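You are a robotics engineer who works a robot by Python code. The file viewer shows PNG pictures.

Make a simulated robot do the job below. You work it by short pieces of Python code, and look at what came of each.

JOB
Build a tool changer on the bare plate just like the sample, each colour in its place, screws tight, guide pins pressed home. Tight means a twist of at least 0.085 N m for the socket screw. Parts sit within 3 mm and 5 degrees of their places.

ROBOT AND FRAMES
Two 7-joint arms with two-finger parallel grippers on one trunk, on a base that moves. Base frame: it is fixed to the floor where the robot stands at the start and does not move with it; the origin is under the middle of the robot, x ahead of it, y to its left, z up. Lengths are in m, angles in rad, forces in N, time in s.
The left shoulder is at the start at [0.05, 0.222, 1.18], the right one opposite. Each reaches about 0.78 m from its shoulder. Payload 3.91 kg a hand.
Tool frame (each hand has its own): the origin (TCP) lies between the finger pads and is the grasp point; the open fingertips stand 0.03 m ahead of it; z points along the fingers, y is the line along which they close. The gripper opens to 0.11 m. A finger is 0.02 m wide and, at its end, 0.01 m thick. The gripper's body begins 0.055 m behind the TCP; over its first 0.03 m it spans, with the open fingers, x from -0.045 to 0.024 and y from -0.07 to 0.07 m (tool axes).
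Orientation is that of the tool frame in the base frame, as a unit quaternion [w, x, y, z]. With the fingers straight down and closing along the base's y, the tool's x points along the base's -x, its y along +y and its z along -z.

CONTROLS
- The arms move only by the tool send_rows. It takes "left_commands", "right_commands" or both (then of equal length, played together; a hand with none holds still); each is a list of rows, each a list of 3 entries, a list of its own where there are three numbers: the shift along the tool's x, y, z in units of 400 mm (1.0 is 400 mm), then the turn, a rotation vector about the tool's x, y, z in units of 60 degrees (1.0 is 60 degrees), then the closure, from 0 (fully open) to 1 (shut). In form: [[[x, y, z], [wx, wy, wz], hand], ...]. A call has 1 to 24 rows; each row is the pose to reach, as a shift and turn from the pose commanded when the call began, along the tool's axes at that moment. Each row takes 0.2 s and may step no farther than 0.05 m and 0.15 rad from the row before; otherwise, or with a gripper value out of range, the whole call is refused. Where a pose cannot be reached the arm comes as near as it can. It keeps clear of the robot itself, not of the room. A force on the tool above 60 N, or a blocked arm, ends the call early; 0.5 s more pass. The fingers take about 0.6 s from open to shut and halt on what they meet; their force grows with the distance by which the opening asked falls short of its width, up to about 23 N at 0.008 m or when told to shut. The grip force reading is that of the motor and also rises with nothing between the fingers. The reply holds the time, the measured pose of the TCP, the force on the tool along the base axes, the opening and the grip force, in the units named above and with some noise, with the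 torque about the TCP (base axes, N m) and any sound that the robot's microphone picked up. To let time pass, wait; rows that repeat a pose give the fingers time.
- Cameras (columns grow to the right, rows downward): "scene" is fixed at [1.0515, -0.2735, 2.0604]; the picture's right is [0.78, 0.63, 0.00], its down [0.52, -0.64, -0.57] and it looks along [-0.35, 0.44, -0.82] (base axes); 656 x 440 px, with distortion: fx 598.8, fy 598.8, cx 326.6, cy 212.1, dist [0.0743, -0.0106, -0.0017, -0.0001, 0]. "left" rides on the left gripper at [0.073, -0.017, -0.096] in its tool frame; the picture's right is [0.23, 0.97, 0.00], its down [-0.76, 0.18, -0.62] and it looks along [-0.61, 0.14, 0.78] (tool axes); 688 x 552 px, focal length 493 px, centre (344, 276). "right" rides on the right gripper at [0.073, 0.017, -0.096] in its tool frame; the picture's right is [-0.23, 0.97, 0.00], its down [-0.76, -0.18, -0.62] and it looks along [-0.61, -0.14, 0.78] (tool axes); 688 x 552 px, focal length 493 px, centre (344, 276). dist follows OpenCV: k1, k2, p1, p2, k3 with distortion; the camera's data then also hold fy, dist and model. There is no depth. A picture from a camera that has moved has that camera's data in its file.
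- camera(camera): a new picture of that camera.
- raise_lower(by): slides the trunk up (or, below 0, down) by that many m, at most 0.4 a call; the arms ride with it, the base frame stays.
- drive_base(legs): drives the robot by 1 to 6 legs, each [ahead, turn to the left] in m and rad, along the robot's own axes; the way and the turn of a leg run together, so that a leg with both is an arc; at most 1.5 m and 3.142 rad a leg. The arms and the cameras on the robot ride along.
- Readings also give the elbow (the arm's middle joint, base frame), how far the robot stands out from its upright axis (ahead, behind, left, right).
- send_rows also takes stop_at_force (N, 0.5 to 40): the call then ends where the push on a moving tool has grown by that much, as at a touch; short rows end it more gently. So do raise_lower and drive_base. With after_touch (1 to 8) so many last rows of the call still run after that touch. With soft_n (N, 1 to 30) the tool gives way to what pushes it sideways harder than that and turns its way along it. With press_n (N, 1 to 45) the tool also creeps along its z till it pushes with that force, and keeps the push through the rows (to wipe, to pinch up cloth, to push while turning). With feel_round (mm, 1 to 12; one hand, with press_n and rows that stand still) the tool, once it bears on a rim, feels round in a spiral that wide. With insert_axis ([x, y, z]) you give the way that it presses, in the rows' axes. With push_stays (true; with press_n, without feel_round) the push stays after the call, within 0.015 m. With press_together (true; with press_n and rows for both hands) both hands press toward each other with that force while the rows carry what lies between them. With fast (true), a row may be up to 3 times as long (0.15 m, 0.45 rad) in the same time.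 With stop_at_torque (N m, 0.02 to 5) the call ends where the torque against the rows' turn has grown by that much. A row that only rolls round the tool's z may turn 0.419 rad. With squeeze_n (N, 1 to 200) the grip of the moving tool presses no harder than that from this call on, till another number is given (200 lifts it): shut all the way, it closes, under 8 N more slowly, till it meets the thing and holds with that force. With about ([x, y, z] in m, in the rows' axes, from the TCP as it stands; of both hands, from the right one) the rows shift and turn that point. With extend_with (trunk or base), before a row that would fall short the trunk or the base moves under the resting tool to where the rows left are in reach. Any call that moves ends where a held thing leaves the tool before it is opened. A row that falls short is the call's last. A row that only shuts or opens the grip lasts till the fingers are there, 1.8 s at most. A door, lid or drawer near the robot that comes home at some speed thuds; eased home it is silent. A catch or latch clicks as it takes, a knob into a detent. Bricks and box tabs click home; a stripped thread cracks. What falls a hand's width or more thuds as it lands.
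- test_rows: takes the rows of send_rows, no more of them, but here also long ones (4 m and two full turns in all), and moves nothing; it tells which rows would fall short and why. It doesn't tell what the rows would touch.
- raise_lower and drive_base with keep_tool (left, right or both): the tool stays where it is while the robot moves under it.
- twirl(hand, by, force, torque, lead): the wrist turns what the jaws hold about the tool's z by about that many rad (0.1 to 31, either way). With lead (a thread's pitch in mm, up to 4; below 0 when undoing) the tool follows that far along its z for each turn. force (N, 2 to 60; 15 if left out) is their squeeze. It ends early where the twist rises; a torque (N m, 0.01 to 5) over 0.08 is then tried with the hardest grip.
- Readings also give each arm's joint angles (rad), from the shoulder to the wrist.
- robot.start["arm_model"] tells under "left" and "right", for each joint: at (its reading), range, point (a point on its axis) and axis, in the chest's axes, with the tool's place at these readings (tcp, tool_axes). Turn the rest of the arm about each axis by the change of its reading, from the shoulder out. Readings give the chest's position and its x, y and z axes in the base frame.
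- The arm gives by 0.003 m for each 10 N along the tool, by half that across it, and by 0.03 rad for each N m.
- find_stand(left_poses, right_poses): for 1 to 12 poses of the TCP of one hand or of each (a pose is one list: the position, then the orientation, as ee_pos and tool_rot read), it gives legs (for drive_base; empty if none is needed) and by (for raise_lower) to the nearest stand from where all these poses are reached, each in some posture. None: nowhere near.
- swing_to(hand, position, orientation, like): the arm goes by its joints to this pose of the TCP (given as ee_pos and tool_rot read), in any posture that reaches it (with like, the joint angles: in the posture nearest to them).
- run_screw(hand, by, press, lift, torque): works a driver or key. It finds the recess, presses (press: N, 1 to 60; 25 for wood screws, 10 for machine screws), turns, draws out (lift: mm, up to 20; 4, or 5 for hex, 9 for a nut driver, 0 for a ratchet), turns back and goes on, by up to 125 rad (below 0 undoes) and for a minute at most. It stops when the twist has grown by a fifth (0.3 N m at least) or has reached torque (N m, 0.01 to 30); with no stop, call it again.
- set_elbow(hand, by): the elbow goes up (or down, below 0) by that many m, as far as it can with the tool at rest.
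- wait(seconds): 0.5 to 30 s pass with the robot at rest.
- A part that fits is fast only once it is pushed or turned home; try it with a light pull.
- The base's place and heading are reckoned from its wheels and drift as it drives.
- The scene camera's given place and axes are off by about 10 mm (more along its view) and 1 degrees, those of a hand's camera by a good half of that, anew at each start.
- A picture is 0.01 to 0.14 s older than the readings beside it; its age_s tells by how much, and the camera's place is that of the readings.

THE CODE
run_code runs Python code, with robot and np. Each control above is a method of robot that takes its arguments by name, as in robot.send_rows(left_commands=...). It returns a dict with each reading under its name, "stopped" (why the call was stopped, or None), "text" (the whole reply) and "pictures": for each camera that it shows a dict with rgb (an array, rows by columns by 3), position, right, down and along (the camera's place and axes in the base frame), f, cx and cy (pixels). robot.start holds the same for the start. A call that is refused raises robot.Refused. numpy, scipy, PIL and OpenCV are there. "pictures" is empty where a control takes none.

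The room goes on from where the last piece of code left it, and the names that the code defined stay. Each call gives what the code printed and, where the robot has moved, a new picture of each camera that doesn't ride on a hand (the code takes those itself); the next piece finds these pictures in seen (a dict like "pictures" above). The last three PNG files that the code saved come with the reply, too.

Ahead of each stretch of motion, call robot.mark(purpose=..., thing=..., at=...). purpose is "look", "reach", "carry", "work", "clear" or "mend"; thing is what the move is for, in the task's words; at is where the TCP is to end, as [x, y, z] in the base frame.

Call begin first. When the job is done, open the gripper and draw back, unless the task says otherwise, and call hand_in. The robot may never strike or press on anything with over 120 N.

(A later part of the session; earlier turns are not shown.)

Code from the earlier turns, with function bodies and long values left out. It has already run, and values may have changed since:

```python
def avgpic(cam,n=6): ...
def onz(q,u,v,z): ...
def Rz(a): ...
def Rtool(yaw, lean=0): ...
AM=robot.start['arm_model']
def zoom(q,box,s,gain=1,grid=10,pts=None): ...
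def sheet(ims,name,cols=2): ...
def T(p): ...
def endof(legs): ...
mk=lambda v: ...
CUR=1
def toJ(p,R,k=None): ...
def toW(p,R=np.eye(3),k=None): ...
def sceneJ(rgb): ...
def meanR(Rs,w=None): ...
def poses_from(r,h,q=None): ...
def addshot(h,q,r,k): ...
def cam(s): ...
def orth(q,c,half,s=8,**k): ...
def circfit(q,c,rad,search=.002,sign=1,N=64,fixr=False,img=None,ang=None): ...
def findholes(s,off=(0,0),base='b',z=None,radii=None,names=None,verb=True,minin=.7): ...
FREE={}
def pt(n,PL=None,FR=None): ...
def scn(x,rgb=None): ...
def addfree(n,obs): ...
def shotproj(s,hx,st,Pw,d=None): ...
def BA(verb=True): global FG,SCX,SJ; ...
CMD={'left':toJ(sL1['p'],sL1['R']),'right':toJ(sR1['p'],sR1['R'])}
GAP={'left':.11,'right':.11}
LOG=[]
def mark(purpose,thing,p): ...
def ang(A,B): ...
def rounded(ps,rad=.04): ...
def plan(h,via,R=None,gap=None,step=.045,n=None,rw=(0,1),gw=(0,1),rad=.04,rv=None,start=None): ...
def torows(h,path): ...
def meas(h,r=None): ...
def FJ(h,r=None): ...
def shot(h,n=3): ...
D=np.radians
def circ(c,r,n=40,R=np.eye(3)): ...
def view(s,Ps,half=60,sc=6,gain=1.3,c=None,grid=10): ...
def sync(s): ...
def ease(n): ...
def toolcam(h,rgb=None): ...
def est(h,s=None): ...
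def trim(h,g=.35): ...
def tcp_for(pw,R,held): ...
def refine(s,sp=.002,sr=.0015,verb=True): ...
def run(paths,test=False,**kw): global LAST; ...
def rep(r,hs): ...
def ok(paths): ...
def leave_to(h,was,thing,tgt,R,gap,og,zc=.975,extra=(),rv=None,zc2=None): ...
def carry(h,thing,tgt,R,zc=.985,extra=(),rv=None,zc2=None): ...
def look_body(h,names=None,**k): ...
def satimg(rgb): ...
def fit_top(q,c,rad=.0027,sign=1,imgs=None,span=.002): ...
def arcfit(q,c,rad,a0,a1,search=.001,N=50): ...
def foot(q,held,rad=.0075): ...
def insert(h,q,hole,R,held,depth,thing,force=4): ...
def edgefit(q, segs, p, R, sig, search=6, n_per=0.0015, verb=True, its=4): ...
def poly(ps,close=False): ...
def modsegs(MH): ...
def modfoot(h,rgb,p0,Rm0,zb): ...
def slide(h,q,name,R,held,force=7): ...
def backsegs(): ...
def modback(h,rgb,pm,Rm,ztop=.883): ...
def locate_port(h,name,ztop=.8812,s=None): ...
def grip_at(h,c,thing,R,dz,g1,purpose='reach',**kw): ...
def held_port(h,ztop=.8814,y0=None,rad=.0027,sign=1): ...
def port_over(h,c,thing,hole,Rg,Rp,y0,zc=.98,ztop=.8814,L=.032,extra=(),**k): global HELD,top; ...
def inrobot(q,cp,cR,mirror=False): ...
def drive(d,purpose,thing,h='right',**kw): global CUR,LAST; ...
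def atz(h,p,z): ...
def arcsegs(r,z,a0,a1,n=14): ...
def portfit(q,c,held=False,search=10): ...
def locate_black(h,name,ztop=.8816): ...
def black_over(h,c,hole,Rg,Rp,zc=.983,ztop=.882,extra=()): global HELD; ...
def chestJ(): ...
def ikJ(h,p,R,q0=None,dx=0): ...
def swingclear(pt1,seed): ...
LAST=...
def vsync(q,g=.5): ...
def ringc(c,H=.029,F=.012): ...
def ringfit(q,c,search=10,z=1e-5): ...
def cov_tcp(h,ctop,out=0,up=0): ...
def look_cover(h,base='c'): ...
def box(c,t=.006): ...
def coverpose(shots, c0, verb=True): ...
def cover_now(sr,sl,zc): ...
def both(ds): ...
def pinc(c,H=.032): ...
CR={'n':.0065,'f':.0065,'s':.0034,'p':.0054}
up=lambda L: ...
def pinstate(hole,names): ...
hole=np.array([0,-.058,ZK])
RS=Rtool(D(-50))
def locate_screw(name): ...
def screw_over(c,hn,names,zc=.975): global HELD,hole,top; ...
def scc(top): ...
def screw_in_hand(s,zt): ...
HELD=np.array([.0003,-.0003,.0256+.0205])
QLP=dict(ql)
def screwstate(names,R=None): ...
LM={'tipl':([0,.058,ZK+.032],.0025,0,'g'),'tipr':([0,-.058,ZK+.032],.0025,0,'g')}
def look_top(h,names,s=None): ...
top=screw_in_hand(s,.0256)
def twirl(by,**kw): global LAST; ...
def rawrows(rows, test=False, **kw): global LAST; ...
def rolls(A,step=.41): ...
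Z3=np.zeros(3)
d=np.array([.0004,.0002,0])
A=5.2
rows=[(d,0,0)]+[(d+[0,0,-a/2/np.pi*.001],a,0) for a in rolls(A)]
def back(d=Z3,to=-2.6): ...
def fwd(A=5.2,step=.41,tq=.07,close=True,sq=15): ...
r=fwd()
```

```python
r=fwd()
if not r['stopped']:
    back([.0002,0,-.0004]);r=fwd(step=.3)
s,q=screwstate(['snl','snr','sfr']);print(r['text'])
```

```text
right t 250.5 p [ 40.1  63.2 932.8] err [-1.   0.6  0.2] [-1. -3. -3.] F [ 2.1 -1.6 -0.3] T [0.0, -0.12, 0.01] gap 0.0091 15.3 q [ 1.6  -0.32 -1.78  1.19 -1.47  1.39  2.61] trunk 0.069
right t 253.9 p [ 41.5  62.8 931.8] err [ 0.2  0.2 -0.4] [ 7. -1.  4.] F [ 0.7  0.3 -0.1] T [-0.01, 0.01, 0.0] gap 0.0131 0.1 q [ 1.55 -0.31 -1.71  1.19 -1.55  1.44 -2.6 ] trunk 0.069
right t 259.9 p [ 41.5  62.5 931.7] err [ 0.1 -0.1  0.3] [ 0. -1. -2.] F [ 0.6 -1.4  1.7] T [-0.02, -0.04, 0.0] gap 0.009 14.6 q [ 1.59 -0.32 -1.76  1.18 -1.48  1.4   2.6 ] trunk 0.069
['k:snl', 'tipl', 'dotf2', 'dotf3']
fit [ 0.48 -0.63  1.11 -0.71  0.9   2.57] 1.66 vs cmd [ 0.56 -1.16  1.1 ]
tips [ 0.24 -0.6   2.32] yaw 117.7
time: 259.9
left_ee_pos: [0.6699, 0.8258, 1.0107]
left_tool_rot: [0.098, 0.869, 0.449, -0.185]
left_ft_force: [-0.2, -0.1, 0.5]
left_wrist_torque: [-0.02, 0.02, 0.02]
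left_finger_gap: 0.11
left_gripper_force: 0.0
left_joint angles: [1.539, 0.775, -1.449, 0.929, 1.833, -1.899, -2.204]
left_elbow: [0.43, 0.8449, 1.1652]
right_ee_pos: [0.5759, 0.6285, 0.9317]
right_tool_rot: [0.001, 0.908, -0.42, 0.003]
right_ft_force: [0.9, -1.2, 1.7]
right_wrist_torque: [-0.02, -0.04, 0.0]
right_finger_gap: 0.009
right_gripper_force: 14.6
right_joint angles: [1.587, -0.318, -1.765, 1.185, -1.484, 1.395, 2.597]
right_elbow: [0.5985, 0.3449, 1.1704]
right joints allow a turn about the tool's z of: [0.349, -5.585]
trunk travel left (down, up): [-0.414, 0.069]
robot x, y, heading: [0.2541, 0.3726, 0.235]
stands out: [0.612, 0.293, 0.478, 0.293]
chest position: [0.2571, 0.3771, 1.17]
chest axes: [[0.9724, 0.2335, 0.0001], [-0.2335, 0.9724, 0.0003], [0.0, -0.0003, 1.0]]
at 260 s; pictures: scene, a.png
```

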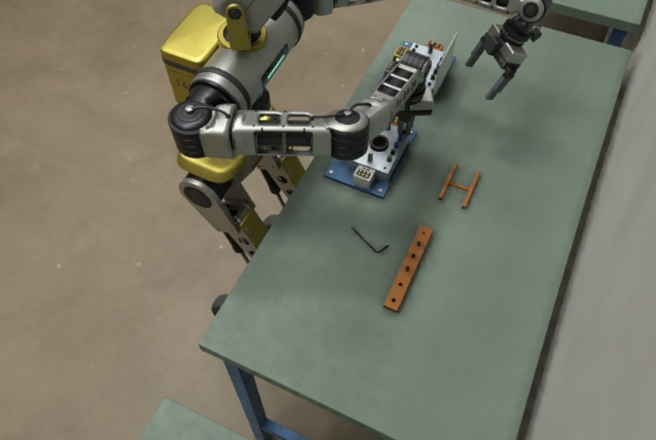

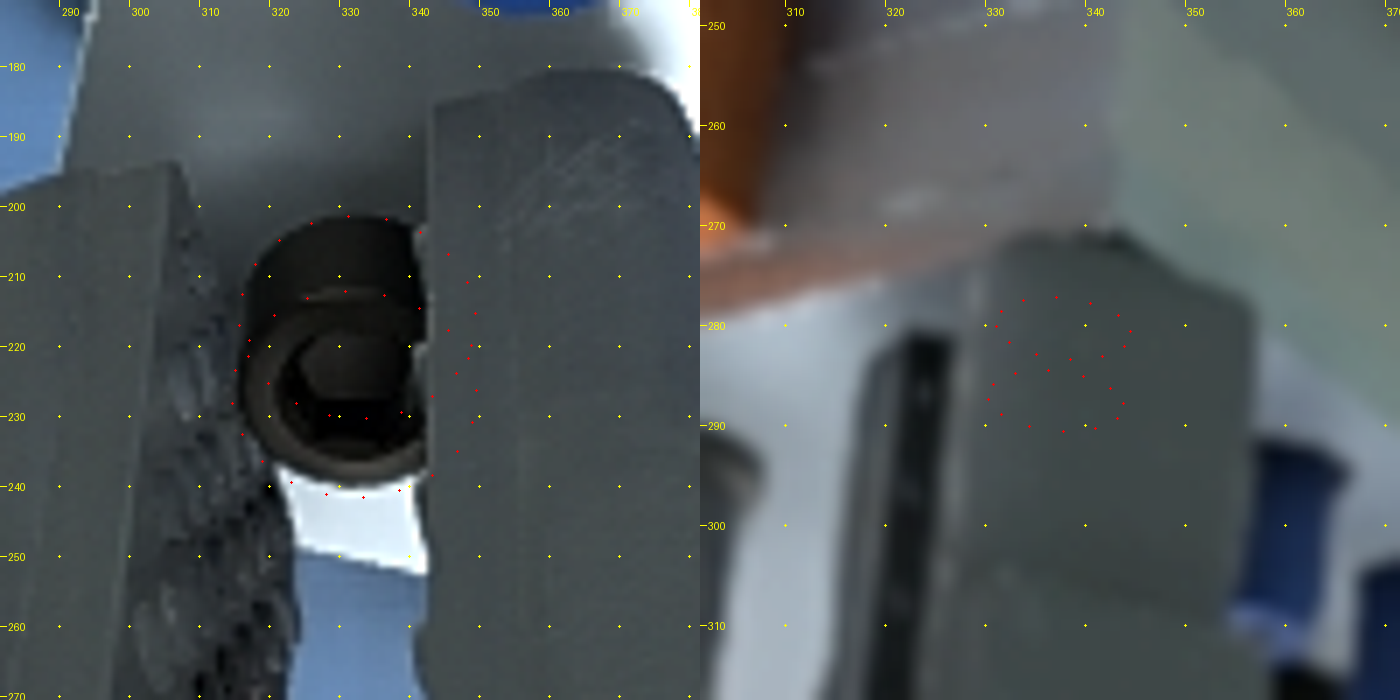

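```python
back();s,q=screwstate(['snl','snr','sfr']);sA=s
r=fwd(A=3.6,step=.2)
s,q=screwstate(['snl','snr','sfr'])
sheet([zoom(sA,(305,195,360,250),10,2.5),zoom(s,(305,195,360,250),10,2.5)],'b.png')
```

```text
right t 263.3 p [ 40.2  63.  932.1] err [-1.1  0.3  0.7] [ 5.  2. -5.] F [-0.7 -0.4  3.9] T [-0.05, -0.04, -0.04] gap 0.0131 0.0 q [ 1.54 -0.31 -1.71  1.19 -1.55  1.44 -2.6 ] trunk 0.069
['tipl', 'dotf2', 'dotf3']
fit [ 0.53 -1.73  0.09  0.03  0.22 -0.4 ] 0.46 vs cmd [-0.31 -0.87  0.25]
tips [-0.73 -0.42  1.46] yaw 55.3
right t 266.7 p [ 40.4  63.1 932.1] err [-0.9  0.5  1.3] [  -5.    9. 2269.] F [-0.9  0.1 -0.2] T [-0.04, -0.01, -0.01] gap 0.009 15.3 q [ 1.55 -0.31 -1.72  1.19 -1.53  1.43 -1.27] trunk 0.07
  stopped: stopped in row 10 (right hand): the torque grew by the amount asked; the commanded pose is now the measured one []
['k:sfr', 'tipl', 'dotf0', 'dotf2']
fit [ 0.16 -0.1  -0.28 -0.23  0.03  0.19] 0.56 vs cmd [ 0.23 -0.14 -0.12]
tips [-0.95  0.21  1.66] yaw -20.8
at 267 s; pictures: scene, a.png, b.png
```

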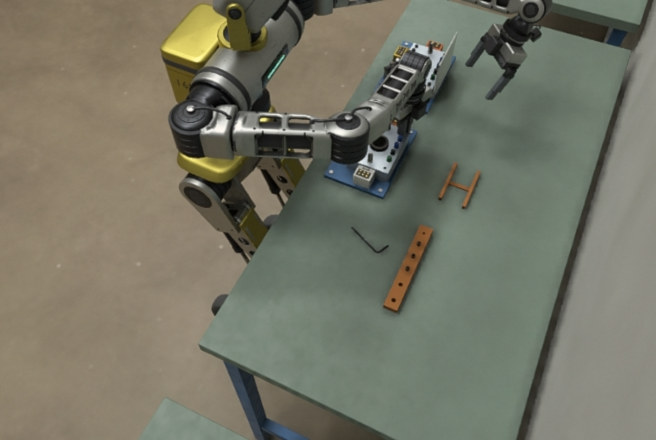

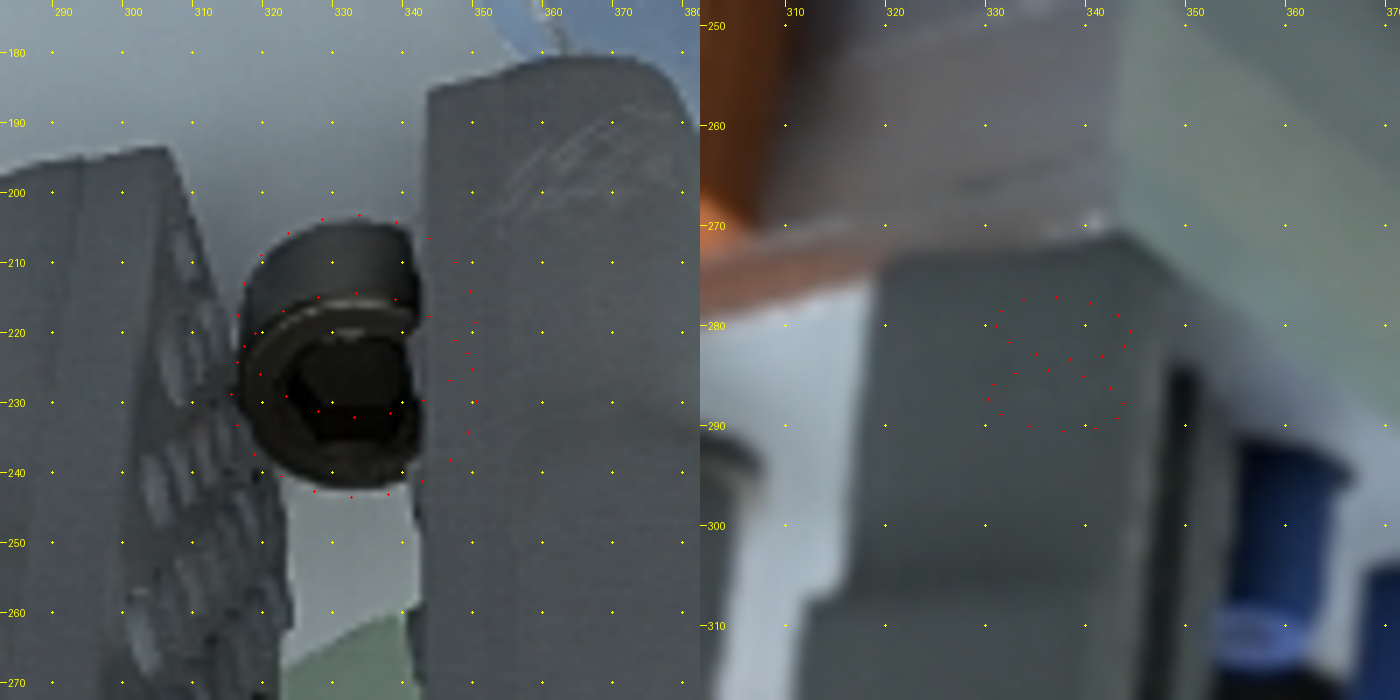

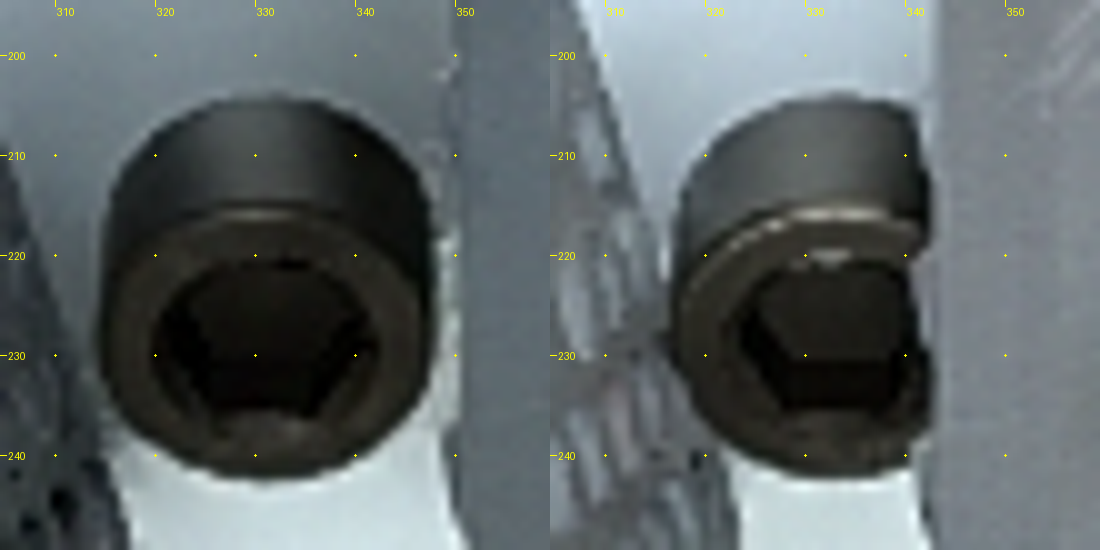

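```python
up=np.array([.0003,0,.0008])
r=rawrows([(Z3,0,.0128),(up,0,.0128),(up,0,0)],squeeze_n=200);sA=shot('right')
for i in range(4):
    r=rawrows([(Z3,.07,0),(Z3,.12,0)])
    if r['right_wrist_torque'][2]>.11: break
s,q=screwstate(['snl','snr','sfr'])
sheet([zoom(sA,(305,195,360,250),10,2.5),zoom(s,(305,195,360,250),10,2.5)],'b.png')
```

```text
right t 267.7 p [ 40.8  63.  932.4] err [-0.4  0.3 -0.3] [-4. -0.  1.] F [-1.3 -1.1 -0.9] T [-0.07, 0.07, 0.03] gap 0.009 23.7 q [ 1.55 -0.31 -1.72  1.18 -1.53  1.44 -1.27] trunk 0.07
right t 268.4 p [ 41.7  62.8 931.7] err [ 0.5  0.1 -1. ] [-4.  2.  4.] F [ 0.3 -0.9 -0.4] T [-0.01, -0.01, 0.09] gap 0.0092 23.1 q [ 1.55 -0.31 -1.72  1.18 -1.53  1.43 -1.16] trunk 0.07
right t 269.1 p [ 41.7  62.8 931.7] err [ 0.5  0.1 -1. ] [-4.  3.  1.] F [-0.4 -0.4 -0.4] T [-0.03, 0.03, 0.08] gap 0.0092 23.3 q [ 1.55 -0.31 -1.72  1.18 -1.53  1.43 -1.04] trunk 0.07
right t 269.8 p [ 41.3  63.  931.7] err [ 0.1  0.3 -1. ] [-2. -2. -2.] F [-1.3  0.1 -0.1] T [0.0, 0.02, 0.03] gap 0.0092 23.6 q [ 1.56 -0.31 -1.73  1.19 -1.53  1.43 -0.91] trunk 0.07
right t 270.5 p [ 41.1  63.  932. ] err [-0.1  0.3 -0.7] [-0. -3.  1.] F [2.2 0.9 0.6] T [0.05, -0.01, 0.01] gap 0.0091 23.0 q [ 1.56 -0.31 -1.73  1.19 -1.53  1.43 -0.79] trunk 0.07
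['k:snl']
fit [-0.26 -0.45  0.36 -0.02  0.05  0.05] 0.02 vs cmd [-0.31 -0.06 -0.18]
tips [-1.26  0.39  2.4 ] yaw -48.1
at 271 s; pictures: scene, a.png, b.png
```

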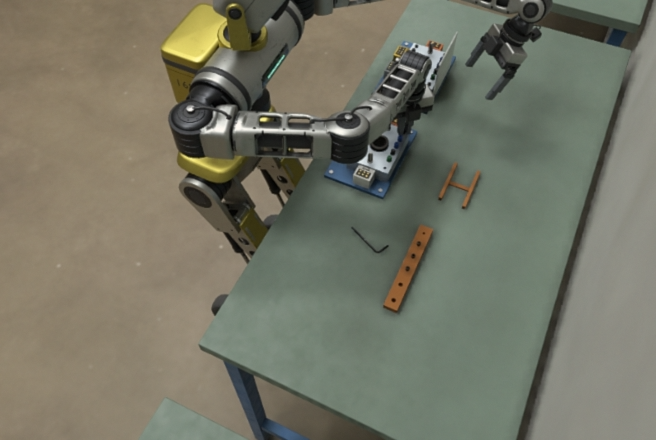

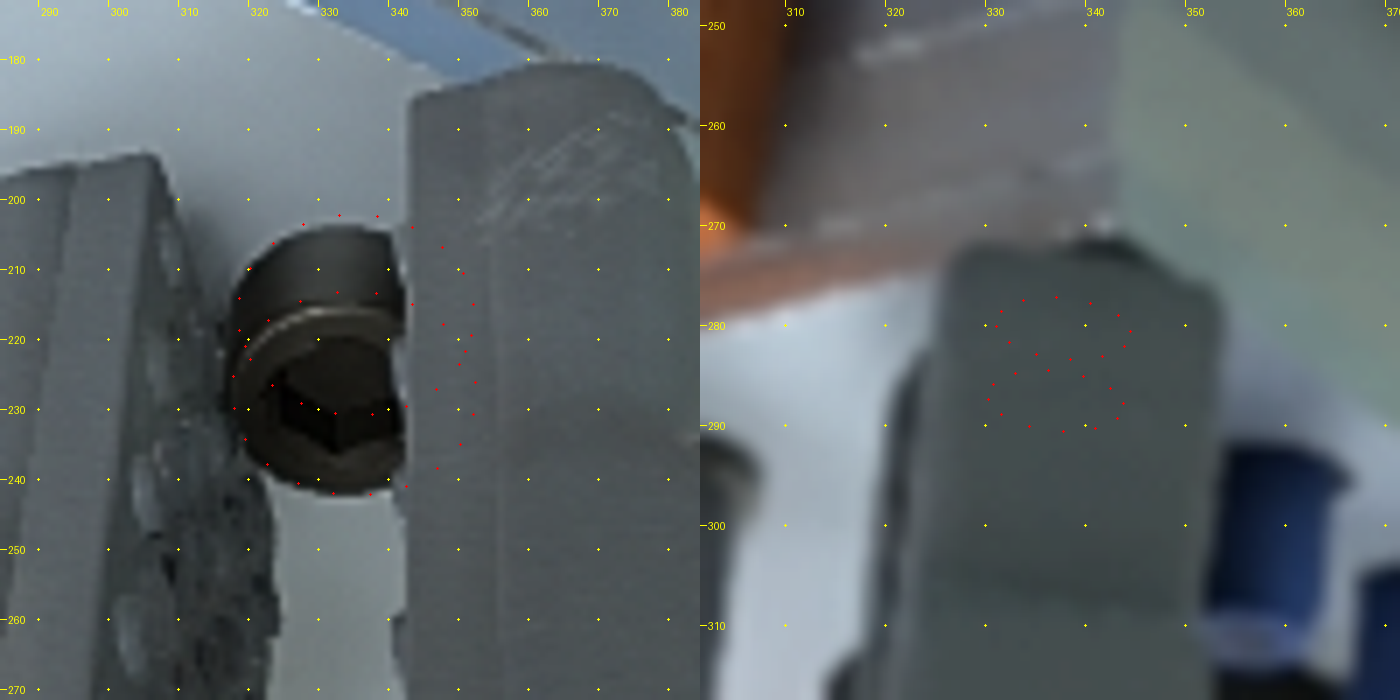

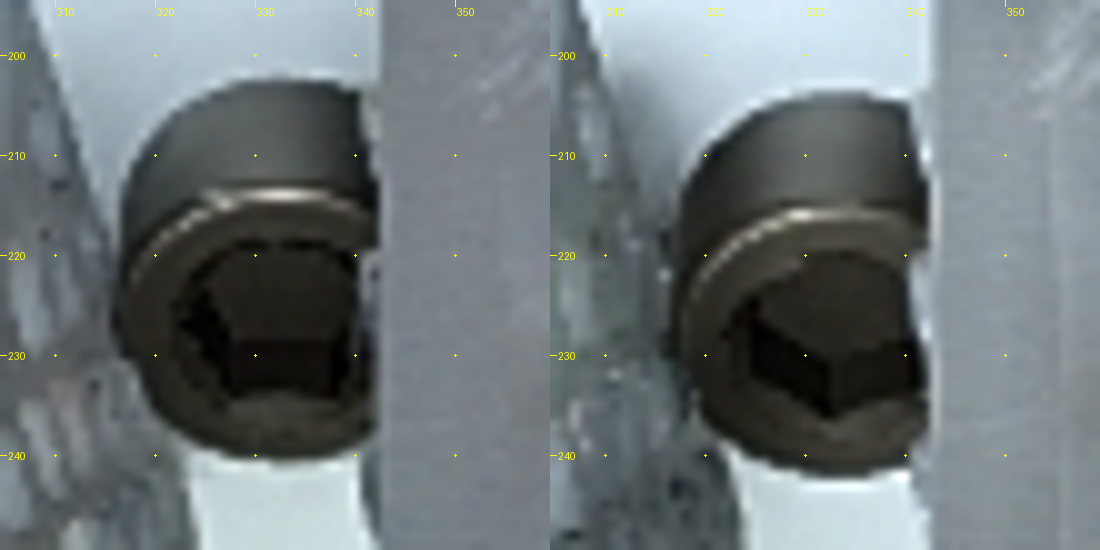

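```python
sA=s
r=rawrows([(Z3,a,0) for a in rolls(.8,.12)],stop_at_torque=.11)
s,q=screwstate(['snl','snr','sfr'])
sheet([zoom(sA,(305,195,360,250),10,2.5),zoom(s,(305,195,360,250),10,2.5)],'b.png')
```

```text
right t 274.0 p [ 41.7  62.8 933.7] err [0.5 0.1 1. ] [-3.  3.  4.] F [-0.2 -0.2 -0.1] T [-0.01, 0.02, 0.06] gap 0.0091 22.8 q [ 1.56 -0.31 -1.74  1.18 -1.52  1.42  0.  ] trunk 0.07
['k:snl', 'tipl']
fit [ 0.55  0.08 -0.22 -0.22  1.72  0.44] 2.12 vs cmd [1.06 0.05 0.  ]
tips [-0.16  0.61  2.59] yaw -93.8
at 274 s; pictures: scene, a.png, b.png
```

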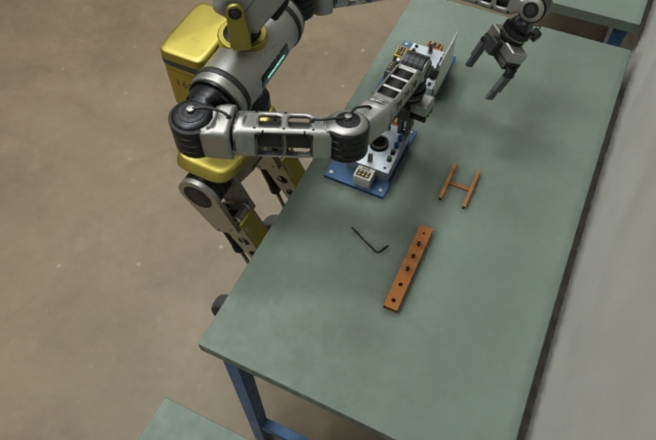

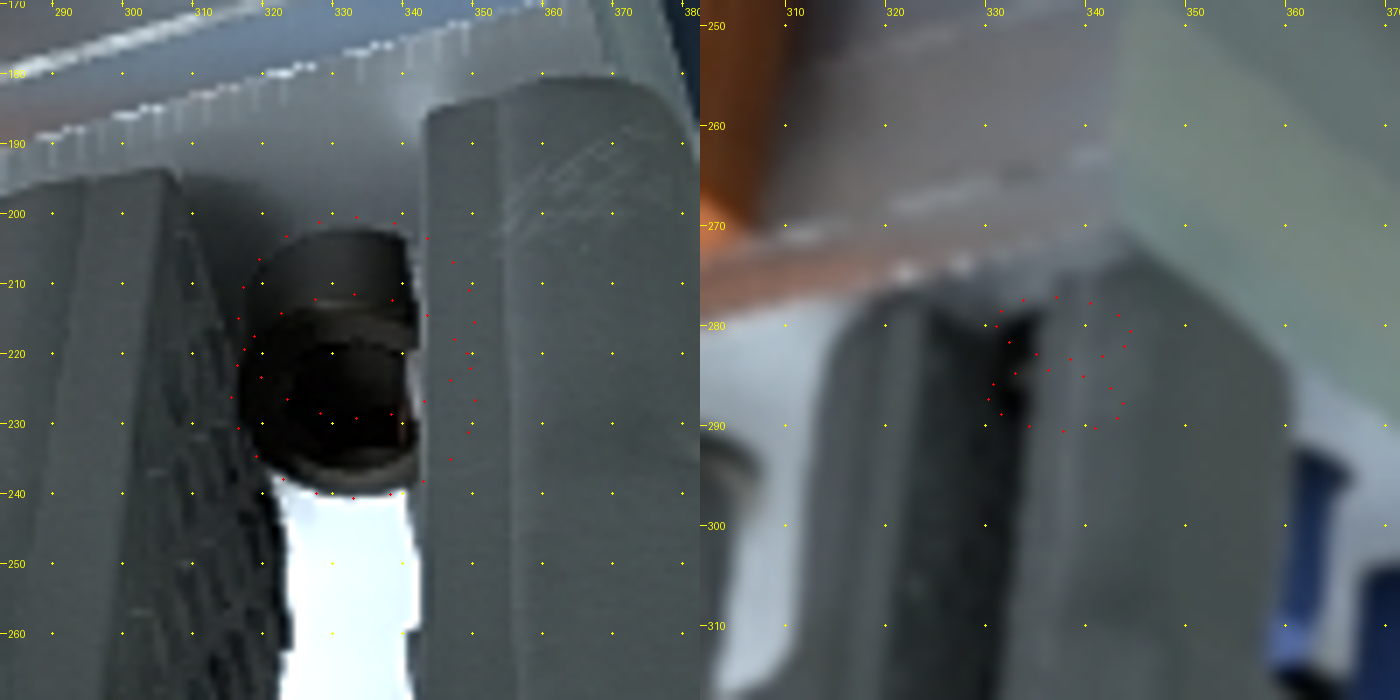

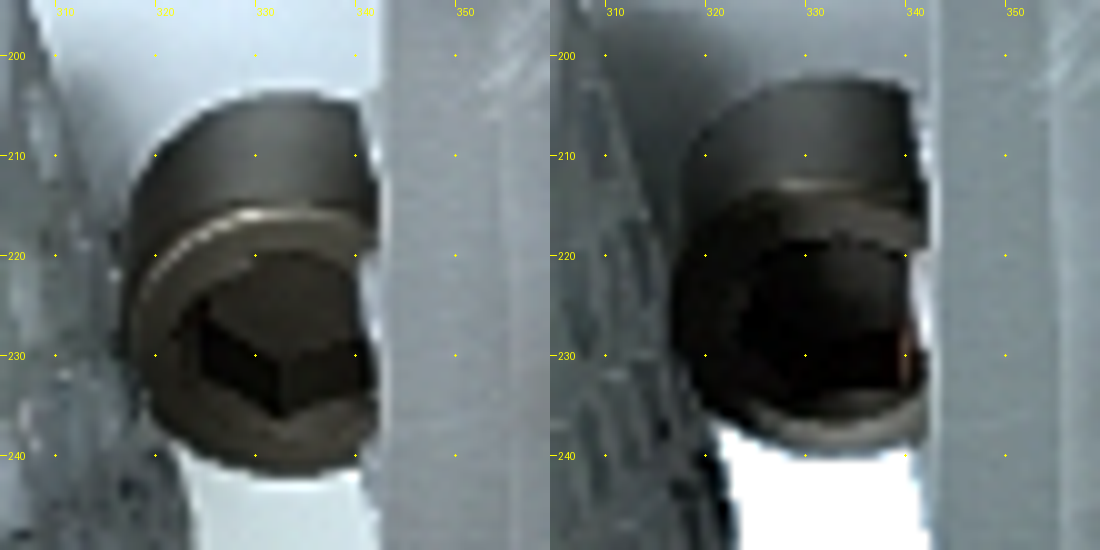

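```python
vsync(q,.3)
r=leave_to('right','socket screw','socket screw',np.r_[FREE['scr1'][:2],.915],RS,.026,.018,zc=.975,zc2=.96)
s,c=locate_screw('scr1')
```

```text
every row is in reach
right t 275.4 p [ 41.7  63.4 933. ] err [-0.5  0.7  0.3] [-3.  3. -6.] F [-0.5 -0.4  0. ] T [0.0, 0.0, -0.01] gap 0.0177 0.1 q [ 1.56 -0.32 -1.73  1.18 -1.52  1.42  0.01] trunk 0.07
right t 278.1 p [ 187.8 -211.5  915.9] err [-2.4 -0.2  0.9] [ 1. -3. -4.] F [ 0.1  0.8 -0.9] T [-0.01, 0.0, -0.02] gap 0.0267 0.2 q [ 1.53  0.42 -1.73  1.36 -1.57  1.39 -1.31] trunk 0.07
edgefit [ 1.23 -0.49  0.   -0.   -0.   -0.  ] inl 0.81
[ 0.1914 -0.2118  0.872 ] [  1.9533  -0.1366 -42.9848]
at 278 s; pictures: scene, a.png
```

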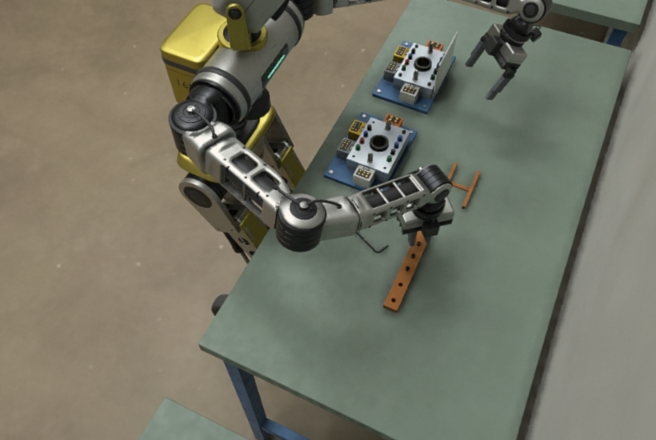

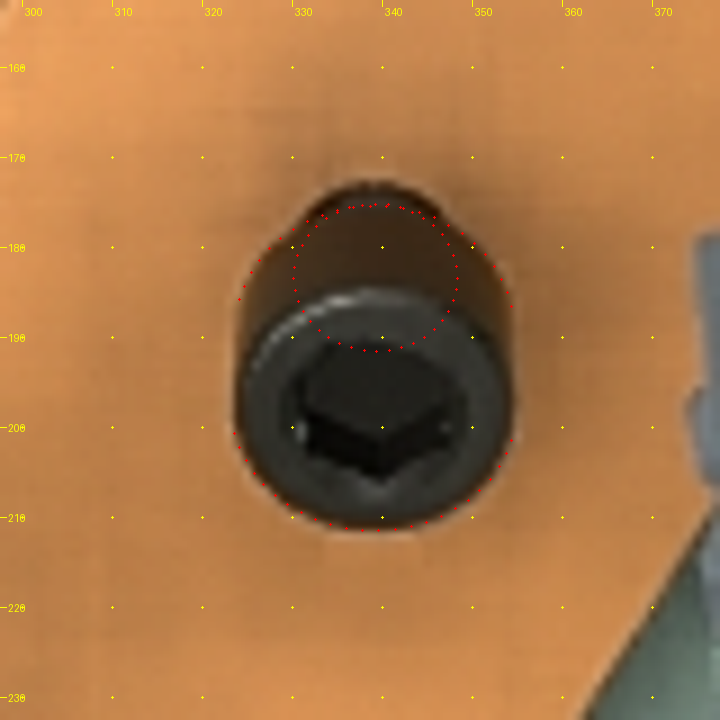

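```python
import inspect
from PIL import Image
for n,f in (('scene','a.png'),('right','b.png'),('left','c.png')):
    im=avgpic(n,4)['rgb'];Image.fromarray(np.clip(im,0,255).astype('uint8')).resize((im.shape[1]*3//2,im.shape[0]*3//2),Image.LANCZOS).save(f)
print(LAST['text']);print(FREE)
```

```text
time: 278.1
left_ee_pos: [0.6698, 0.8261, 1.0105]
left_tool_rot: [0.098, 0.868, 0.448, -0.187]
left_ft_force: [0.7, 1.1, 0.3]
left_wrist_torque: [0.01, -0.03, 0.0]
left_finger_gap: 0.11
left_gripper_force: 0.1
left_joint angles: [1.539, 0.775, -1.449, 0.929, 1.833, -1.899, -2.204]
left_elbow: [0.4288, 0.8484, 1.1649]
right_ee_pos: [0.7792, 0.3937, 0.9159]
right_tool_rot: [0.001, 0.321, 0.947, 0.001]
right_ft_force: [-0.1, 0.8, -0.9]
right_wrist_torque: [-0.01, 0.0, -0.02]
right_finger_gap: 0.0267
right_gripper_force: 0.2
right_joint angles: [1.529, 0.419, -1.726, 1.361, -1.574, 1.393, -1.307]
right_elbow: [0.6526, 0.1391, 1.1579]
right joints allow a turn about the tool's z of: [4.189, -1.571]
trunk travel left (down, up): [-0.413, 0.07]
robot x, y, heading: [0.2541, 0.3726, 0.235]
stands out: [0.612, 0.293, 0.478, 0.392]
chest position: [0.2571, 0.3774, 1.1701]
chest axes: [[0.9724, 0.2335, 0.0], [-0.2335, 0.9724, -0.0001], [0.0, 0.0001, 1.0]]
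{'green2': array([ 0.1155, -0.0592,  0.8823]), 'green1': array([-0.0585, -0.5868,  0.8814]), 'blue1': array([-0.0596, -0.3481,  0.8825]), 'red': array([ 0.2513, -0.1397,  0.8817]), 'blue3': array([0.2229, 0.3451, 0.8823]), 'black2': array([0.1257, 0.1988, 0.8785]), 'yellow': array([-0.1106, -0.4567,  0.8831]), 'grey': array([ 0.0985, -0.4715,  0.8844]), 'white': array([ 0.3381, -0.2664,  0.8838]), 'orange': array([0.2426, 0.1616, 0.8842]), 'ring': array([ 0.3629, -0.394 ,  0.8782]), 'cardr': array([0.0614, 0.2402, 0.9819]), 'cardl': array([0.0599, 0.3797, 0.9831]), 'keyend': array([ 0.0272, -0.2243,  0.8499]), 'keytip': array([ 0.1253, -0.2349,  0.85  ]), 'boltfr': array([ 0.0499, -0.1038,  0.8629]), 'boltfl': array([0.0496, 0.1033, 0.8648]), 'scr0': array([ 0.1901, -0.1751,  0.8718]), 'scr1': array([ 0.1902, -0.2113,  0.8718]), 'scr2': array([ 0.1901, -0.2473,  0.8719]), 'scr3': array([ 0.19  , -0.2833,  0.8721]), 'ssfr': array([0.042 , 0.2479, 0.9048]), 'ssnl': array([-0.0417,  0.3726,  0.9038]), 'black1': array([ 0.2448, -0.5173,  0.881 ]), 'blue2': array([ 0.3124, -0.4793,  0.881 ]), 'pinA': array([ 0.1902, -0.3239,  0.9013]), 'pinB': array([ 0.1902, -0.3691,  0.9085]), 'tipl': array([0.    , 0.058 , 0.9322]), 'tipr': array([ 0.    , -0.058 ,  0.9322]), 'dotn0': array([-0.042 , -0.0363,  0.914 ]), 'dotn1': array([-0.042 , -0.0123,  0.914 ]), 'dotn2': array([-0.042 ,  0.0117,  0.914 ]), 'dotf0': array([ 0.042 , -0.0363,  0.914 ]), 'dotf2': array([0.042 , 0.0117, 0.914 ]), 'dotf3': array([0.042 , 0.0357, 0.914 ])}
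at 278 s; pictures: a.png, b.png, c.png
```

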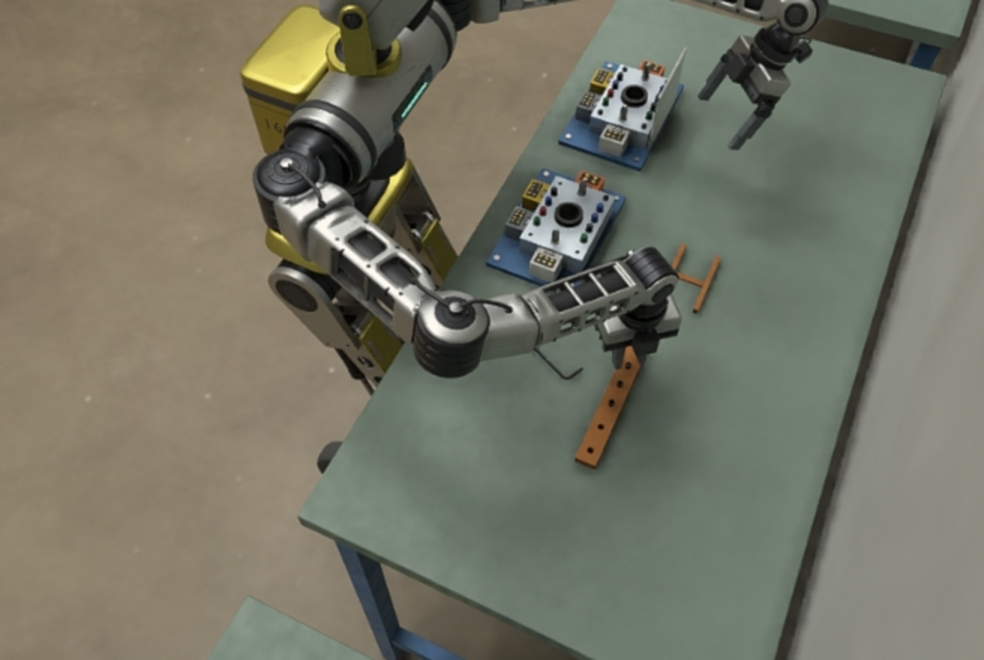

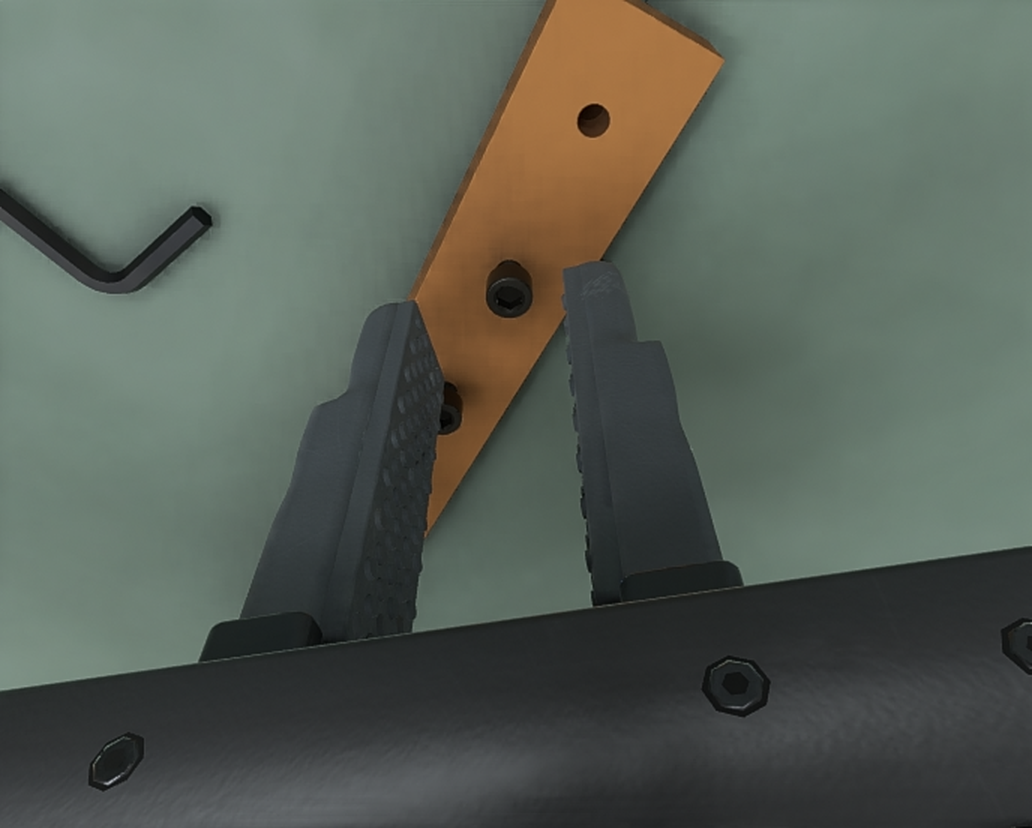

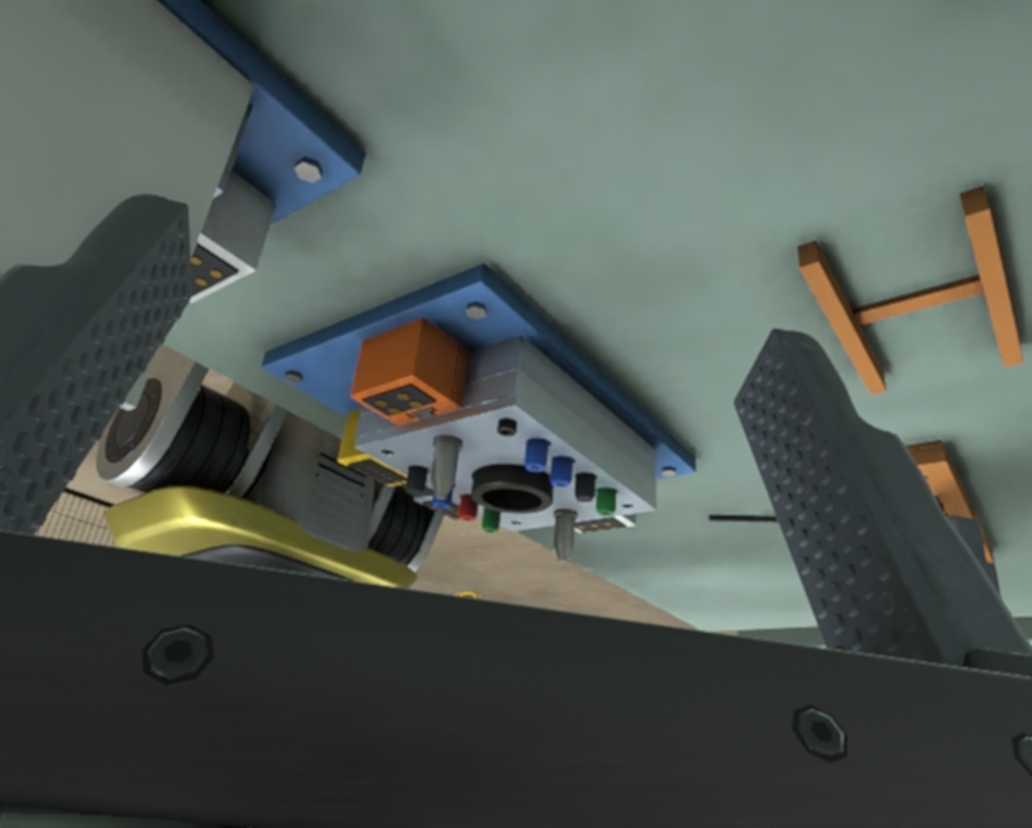

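```python
for hn in ('snl','snr','sfr'):
    for yaw in (-50,):
        p=pt('b:'+hn)+[0,0,.045]
        print(hn,yaw,ikJ('right',p,Rtool(D(yaw))))
print([AM['right']['range']])
print(LM)
```

```text
snl -50 (array([ 1.5463, -0.3063, -1.6865,  1.4786, -1.584 ,  1.4609, -0.4695]), np.float64(1.43469829301553e-05), np.float64(0.00011598303736524668))
snr -50 (array([ 1.5557,  0.1034, -1.6986,  1.9634, -1.6343,  1.4572, -0.3918]), np.float64(2.12882584981649e-05), np.float64(0.00014957451468766315))
sfr -50 (array([ 1.5681,  0.127 , -1.7014,  1.6946, -1.5896,  1.4414, -0.6874]), np.float64(1.3364513838237409e-05), np.float64(9.587223146259248e-05))
[[[-1.15192, 2.96706], [-0.40143, 2.56563], [-2.56563, 2.56563], [0.03491, 2.51327], [-2.86234, 2.86234], [-2.00713, 2.00713], [-3.00197, 3.00197]]]
{'tipl': ([0, 0.058, np.float64(0.932159430301964)], 0.0025, 0, 'g'), 'tipr': ([0, -0.058, np.float64(0.932159430301964)], 0.0025, 0, 'g'), 'dotn0': ([-0.042, -0.0363, np.float64(0.913959430301964)], 0.0025, 1, 's'), 'dotn1': ([-0.042, -0.0123, np.float64(0.913959430301964)], 0.0025, 1, 's'), 'dotn2': ([-0.042, 0.0117, np.float64(0.913959430301964)], 0.0025, 1, 's'), 'dotf0': ([0.042, -0.0363, np.float64(0.913959430301964)], 0.0025, 1, 's'), 'dotf2': ([0.042, 0.0117, np.float64(0.913959430301964)], 0.0025, 1, 's'), 'dotf3': ([0.042, 0.035699999999999996, np.float64(0.913959430301964)], 0.0025, 1, 's')}
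at 278 s; pictures: none, as the robot has not moved
```

```python
s,q=screw_over(c,'snl',['snr','sfr'],zc=.988)
zt=top[2];print(zt)
ql=dict(QLP);ql['rgb']=avgpic('left',6)['rgb']
sc=[circ(q['p']+q['R']@[.0003,-.0003,zt+z],r,14) for z,r in ((0,.005),(.006,.005),(.0205,.003))]
sheet([view(q,[circ(hole,.0033,20)]+sc,50,7,1.5),view(ql,[circ(hole,.0033,12)]+sc,35,10,1.4)],'a.png')
Image.fromarray(q['rgb']).save('b.png')
print(((q['p']+q['R']@[.0003,-.0003,zt+.0205]-hole)*1e3).round(2))
```

```text
right t 279.6 p [ 189.7 -211.4  897.3] err [-1.7  0.4 -0. ] [-1. -2. -4.] F [-0.5  0.5 -0.4] T [-0.02, 0.02, -0.02] gap 0.0086 23.0 q [ 1.5   0.41 -1.74  1.34 -1.59  1.36 -1.32] trunk 0.07
every row is in reach
right t 282.8 p [-43.   61.6 949.7] err [-1.   0.3  0.3] [ 1. -3. -4.] F [-0.4 -0.7  0.2] T [0.01, 0.06, 0.0] gap 0.0086 22.7 q [ 1.6  -0.31 -1.7   1.49 -1.53  1.44 -0.46] trunk 0.07
['tipl', 'dotf3']
fit [0.33 0.01 0.02 0.07 0.08 0.06] 0.3 vs cmd [0.07 0.5  0.64]
0.025202181876586183
[-0.26 -0.08  4.13]
at 283 s; pictures: scene, a.png, b.png
```

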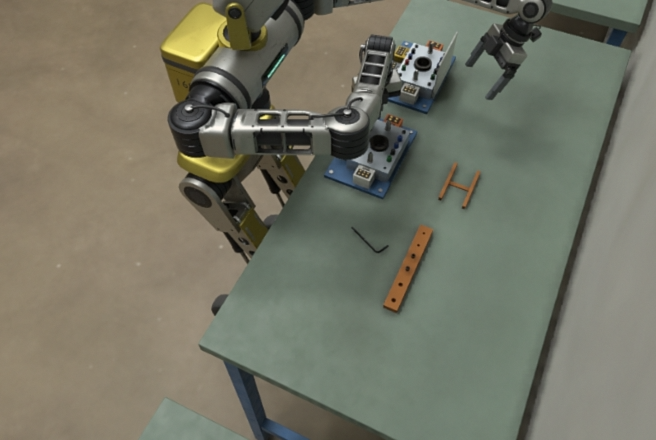

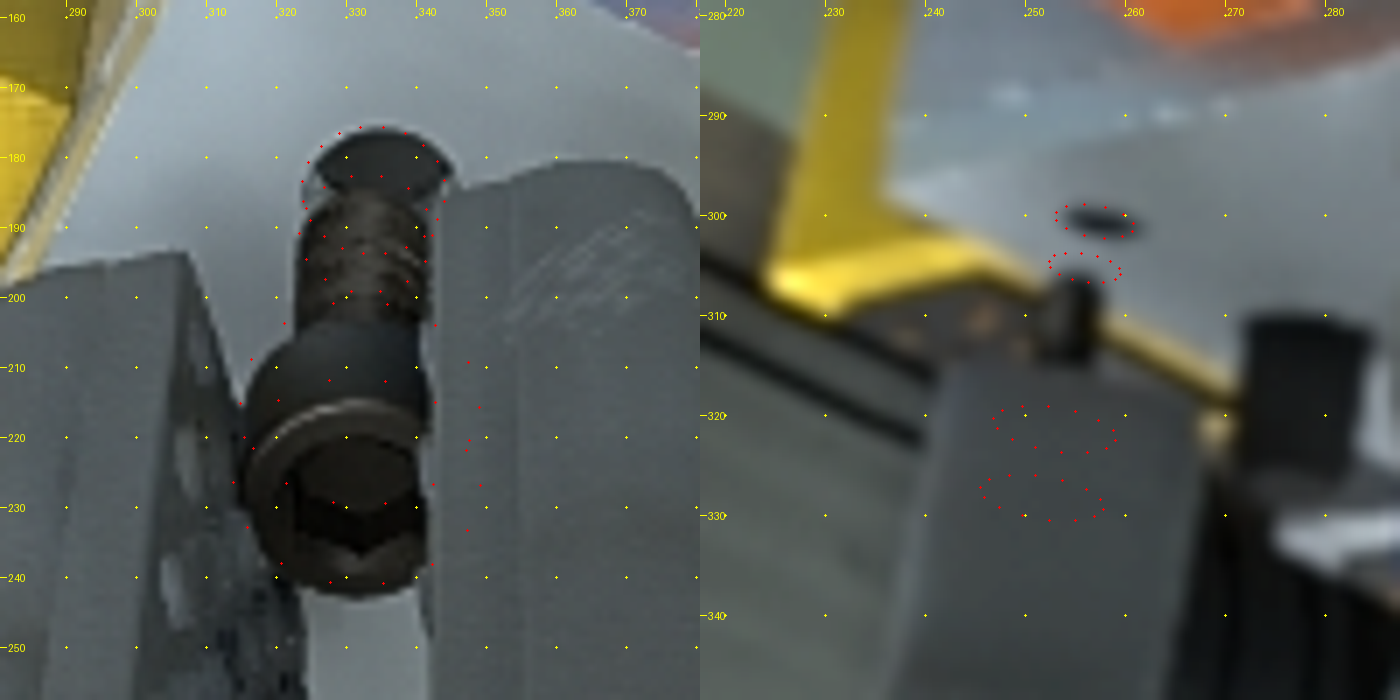

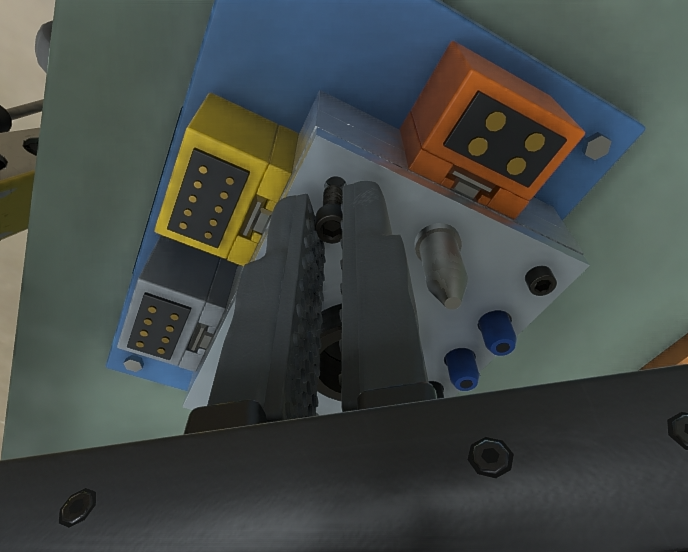

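```python
def screw_in(q,hx=.0003,hy=-.0003):
    global HELD
    vsync(q);HELD=np.array([hx,hy,top[2]+.0205])
    pa=[(tcp_for(hole+np.array([0,y,z])*1e-3,RS,HELD),RS,0) for y,z in ((-.7,1.2),(-.6,-1),(-.3,-3.5),(-.1,-5.5),(0,-7.5),(0,-10),(0,-12.5))]
    mark('carry','socket screw',pa[-1][0]);return run({'right':pa},stop_at_force=4)
r=screw_in(q,-.0004,-.0001)
s,q=screwstate(['snr','sfr'])
```

```text
right t 284.1 p [-42.7  61.4 944.9] err [-0.5 -1.  11.5] [-1. -2. -4.] F [-0.3 -0.7  0. ] T [-0.02, -0.02, -0.01] gap 0.0086 22.7 q [ 1.6  -0.31 -1.71  1.49 -1.54  1.43 -0.46] trunk 0.069
  stopped: stopped in row 4 (right hand): the force on the tool changed by as much as was asked; the commanded pose now lies on the row's line, as far along as the tool got []
['tipl', 'dotf3']
fit [0.56 0.06 0.19 0.06 0.05 0.05] 0.23 vs cmd [0.46 0.38 0.17]
tips [-1.06 -1.02 14.98] yaw -50.2
at 284 s; pictures: scene, a.png
```

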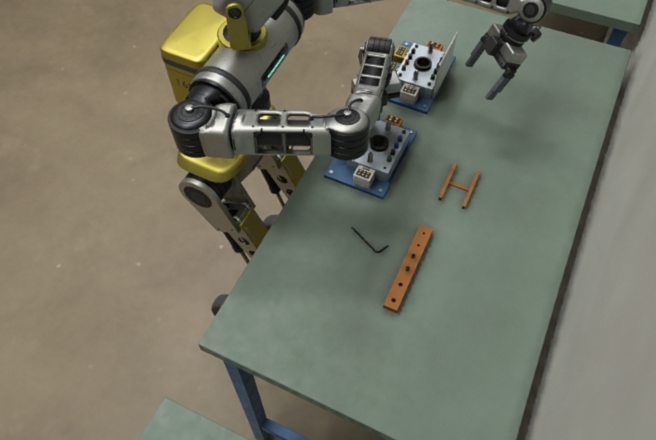

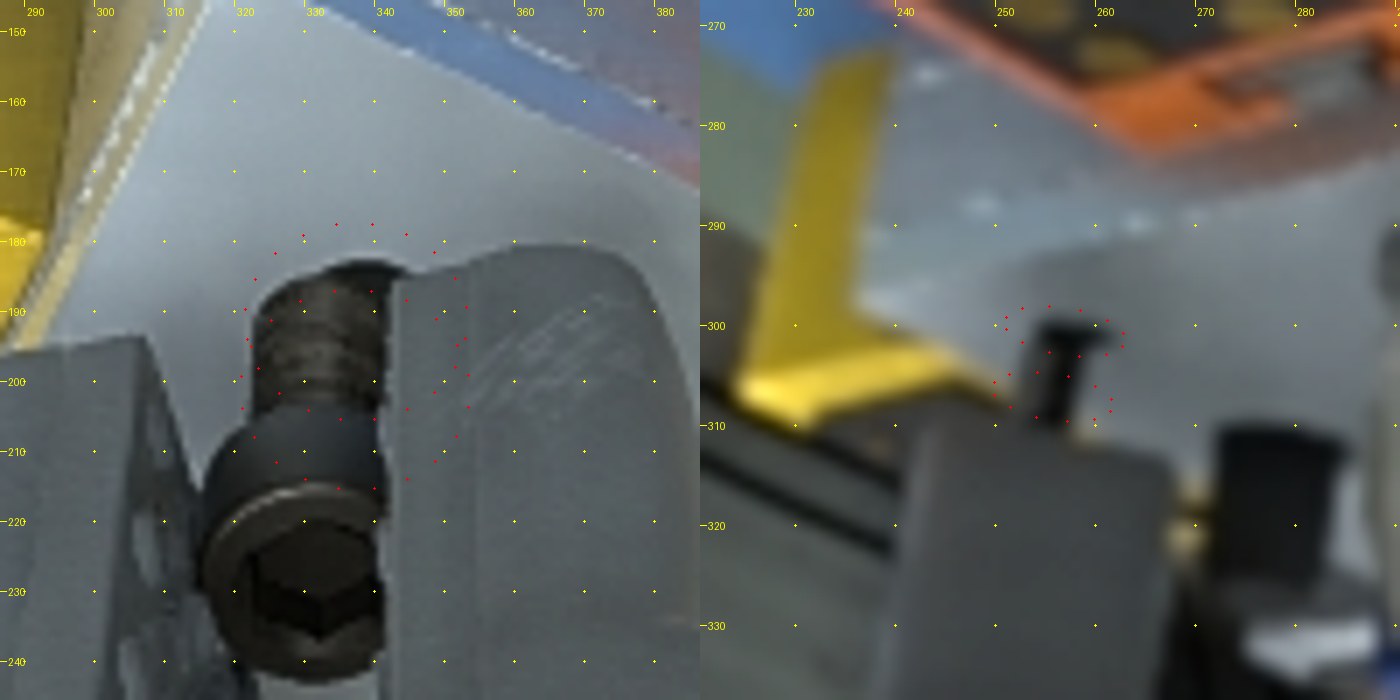

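```python
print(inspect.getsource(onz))
d=q['position']-hole;a=np.degrees(np.arctan2(d[1],d[0]));print(a)
ph,_,M1=edgefit(q,arcsegs(3.3,0,a-25,a+35,14),onz(q,(338.5,191.7),hole[2]),np.eye(3),[.002,.002,1e-5,1e-5,1e-5,1e-5],search=2,its=4)
ps,_,M2=edgefit(q,arcsegs(3,0,a+10,a+85,14),onz(q,(332.2,193.1),hole[2]),np.eye(3),[.002,.002,1e-5,1e-5,1e-5,1e-5],search=2,its=4)
print((ph-hole)*1e3,(ps-hole)*1e3,q['R'].T@(ps-q['p'])*1e3,(CMD['right'][0]-hole)*1e3,CR)
view(q,[circ(ph,.0033,30),circ(ps,.003,30)],25,16,1.6).save('a.png')
```

```text
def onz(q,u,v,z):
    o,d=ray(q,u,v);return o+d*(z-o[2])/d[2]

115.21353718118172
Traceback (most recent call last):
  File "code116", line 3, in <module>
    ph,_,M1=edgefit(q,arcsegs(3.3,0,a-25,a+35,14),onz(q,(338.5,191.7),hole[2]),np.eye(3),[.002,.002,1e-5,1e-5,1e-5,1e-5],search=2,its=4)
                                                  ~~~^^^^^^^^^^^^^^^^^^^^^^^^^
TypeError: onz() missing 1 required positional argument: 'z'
at 284 s; pictures: none, as the robot has not moved
```

```python
ph,_,M1=edgefit(q,arcsegs(3.3,0,a-25,a+35,14),onz(q,338.5,191.7,hole[2]),np.eye(3),[.002,.002,1e-5,1e-5,1e-5,1e-5],search=2,its=4)
ps,_,M2=edgefit(q,arcsegs(3,0,a+10,a+85,14),onz(q,332.2,193.1,hole[2]),np.eye(3),[.002,.002,1e-5,1e-5,1e-5,1e-5],search=2,its=4)
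print((ph-hole)*1e3,(ps-hole)*1e3,q['R'].T@(ps-q['p'])*1e3,(CMD['right'][0]-hole)*1e3,CR)
view(q,[circ(ph,.0033,30),circ(ps,.003,30)],25,16,1.6).save('a.png')
```

```text
edgefit [ 0.09 -0.1   0.    0.    0.   -0.  ] inl 1.0
edgefit [ 0.04 -0.14  0.   -0.    0.    0.  ] inl 1.0
[0.3849 0.0801 0.    ] [-1.2156 -1.2916  0.    ] [-0.1076 -0.6152 44.9772] [-1.3321 -1.221  44.8112] {'n': 0.0065, 'f': 0.0065, 's': 0.0036, 'p': 0.0057}
at 284 s; pictures: a.png
```

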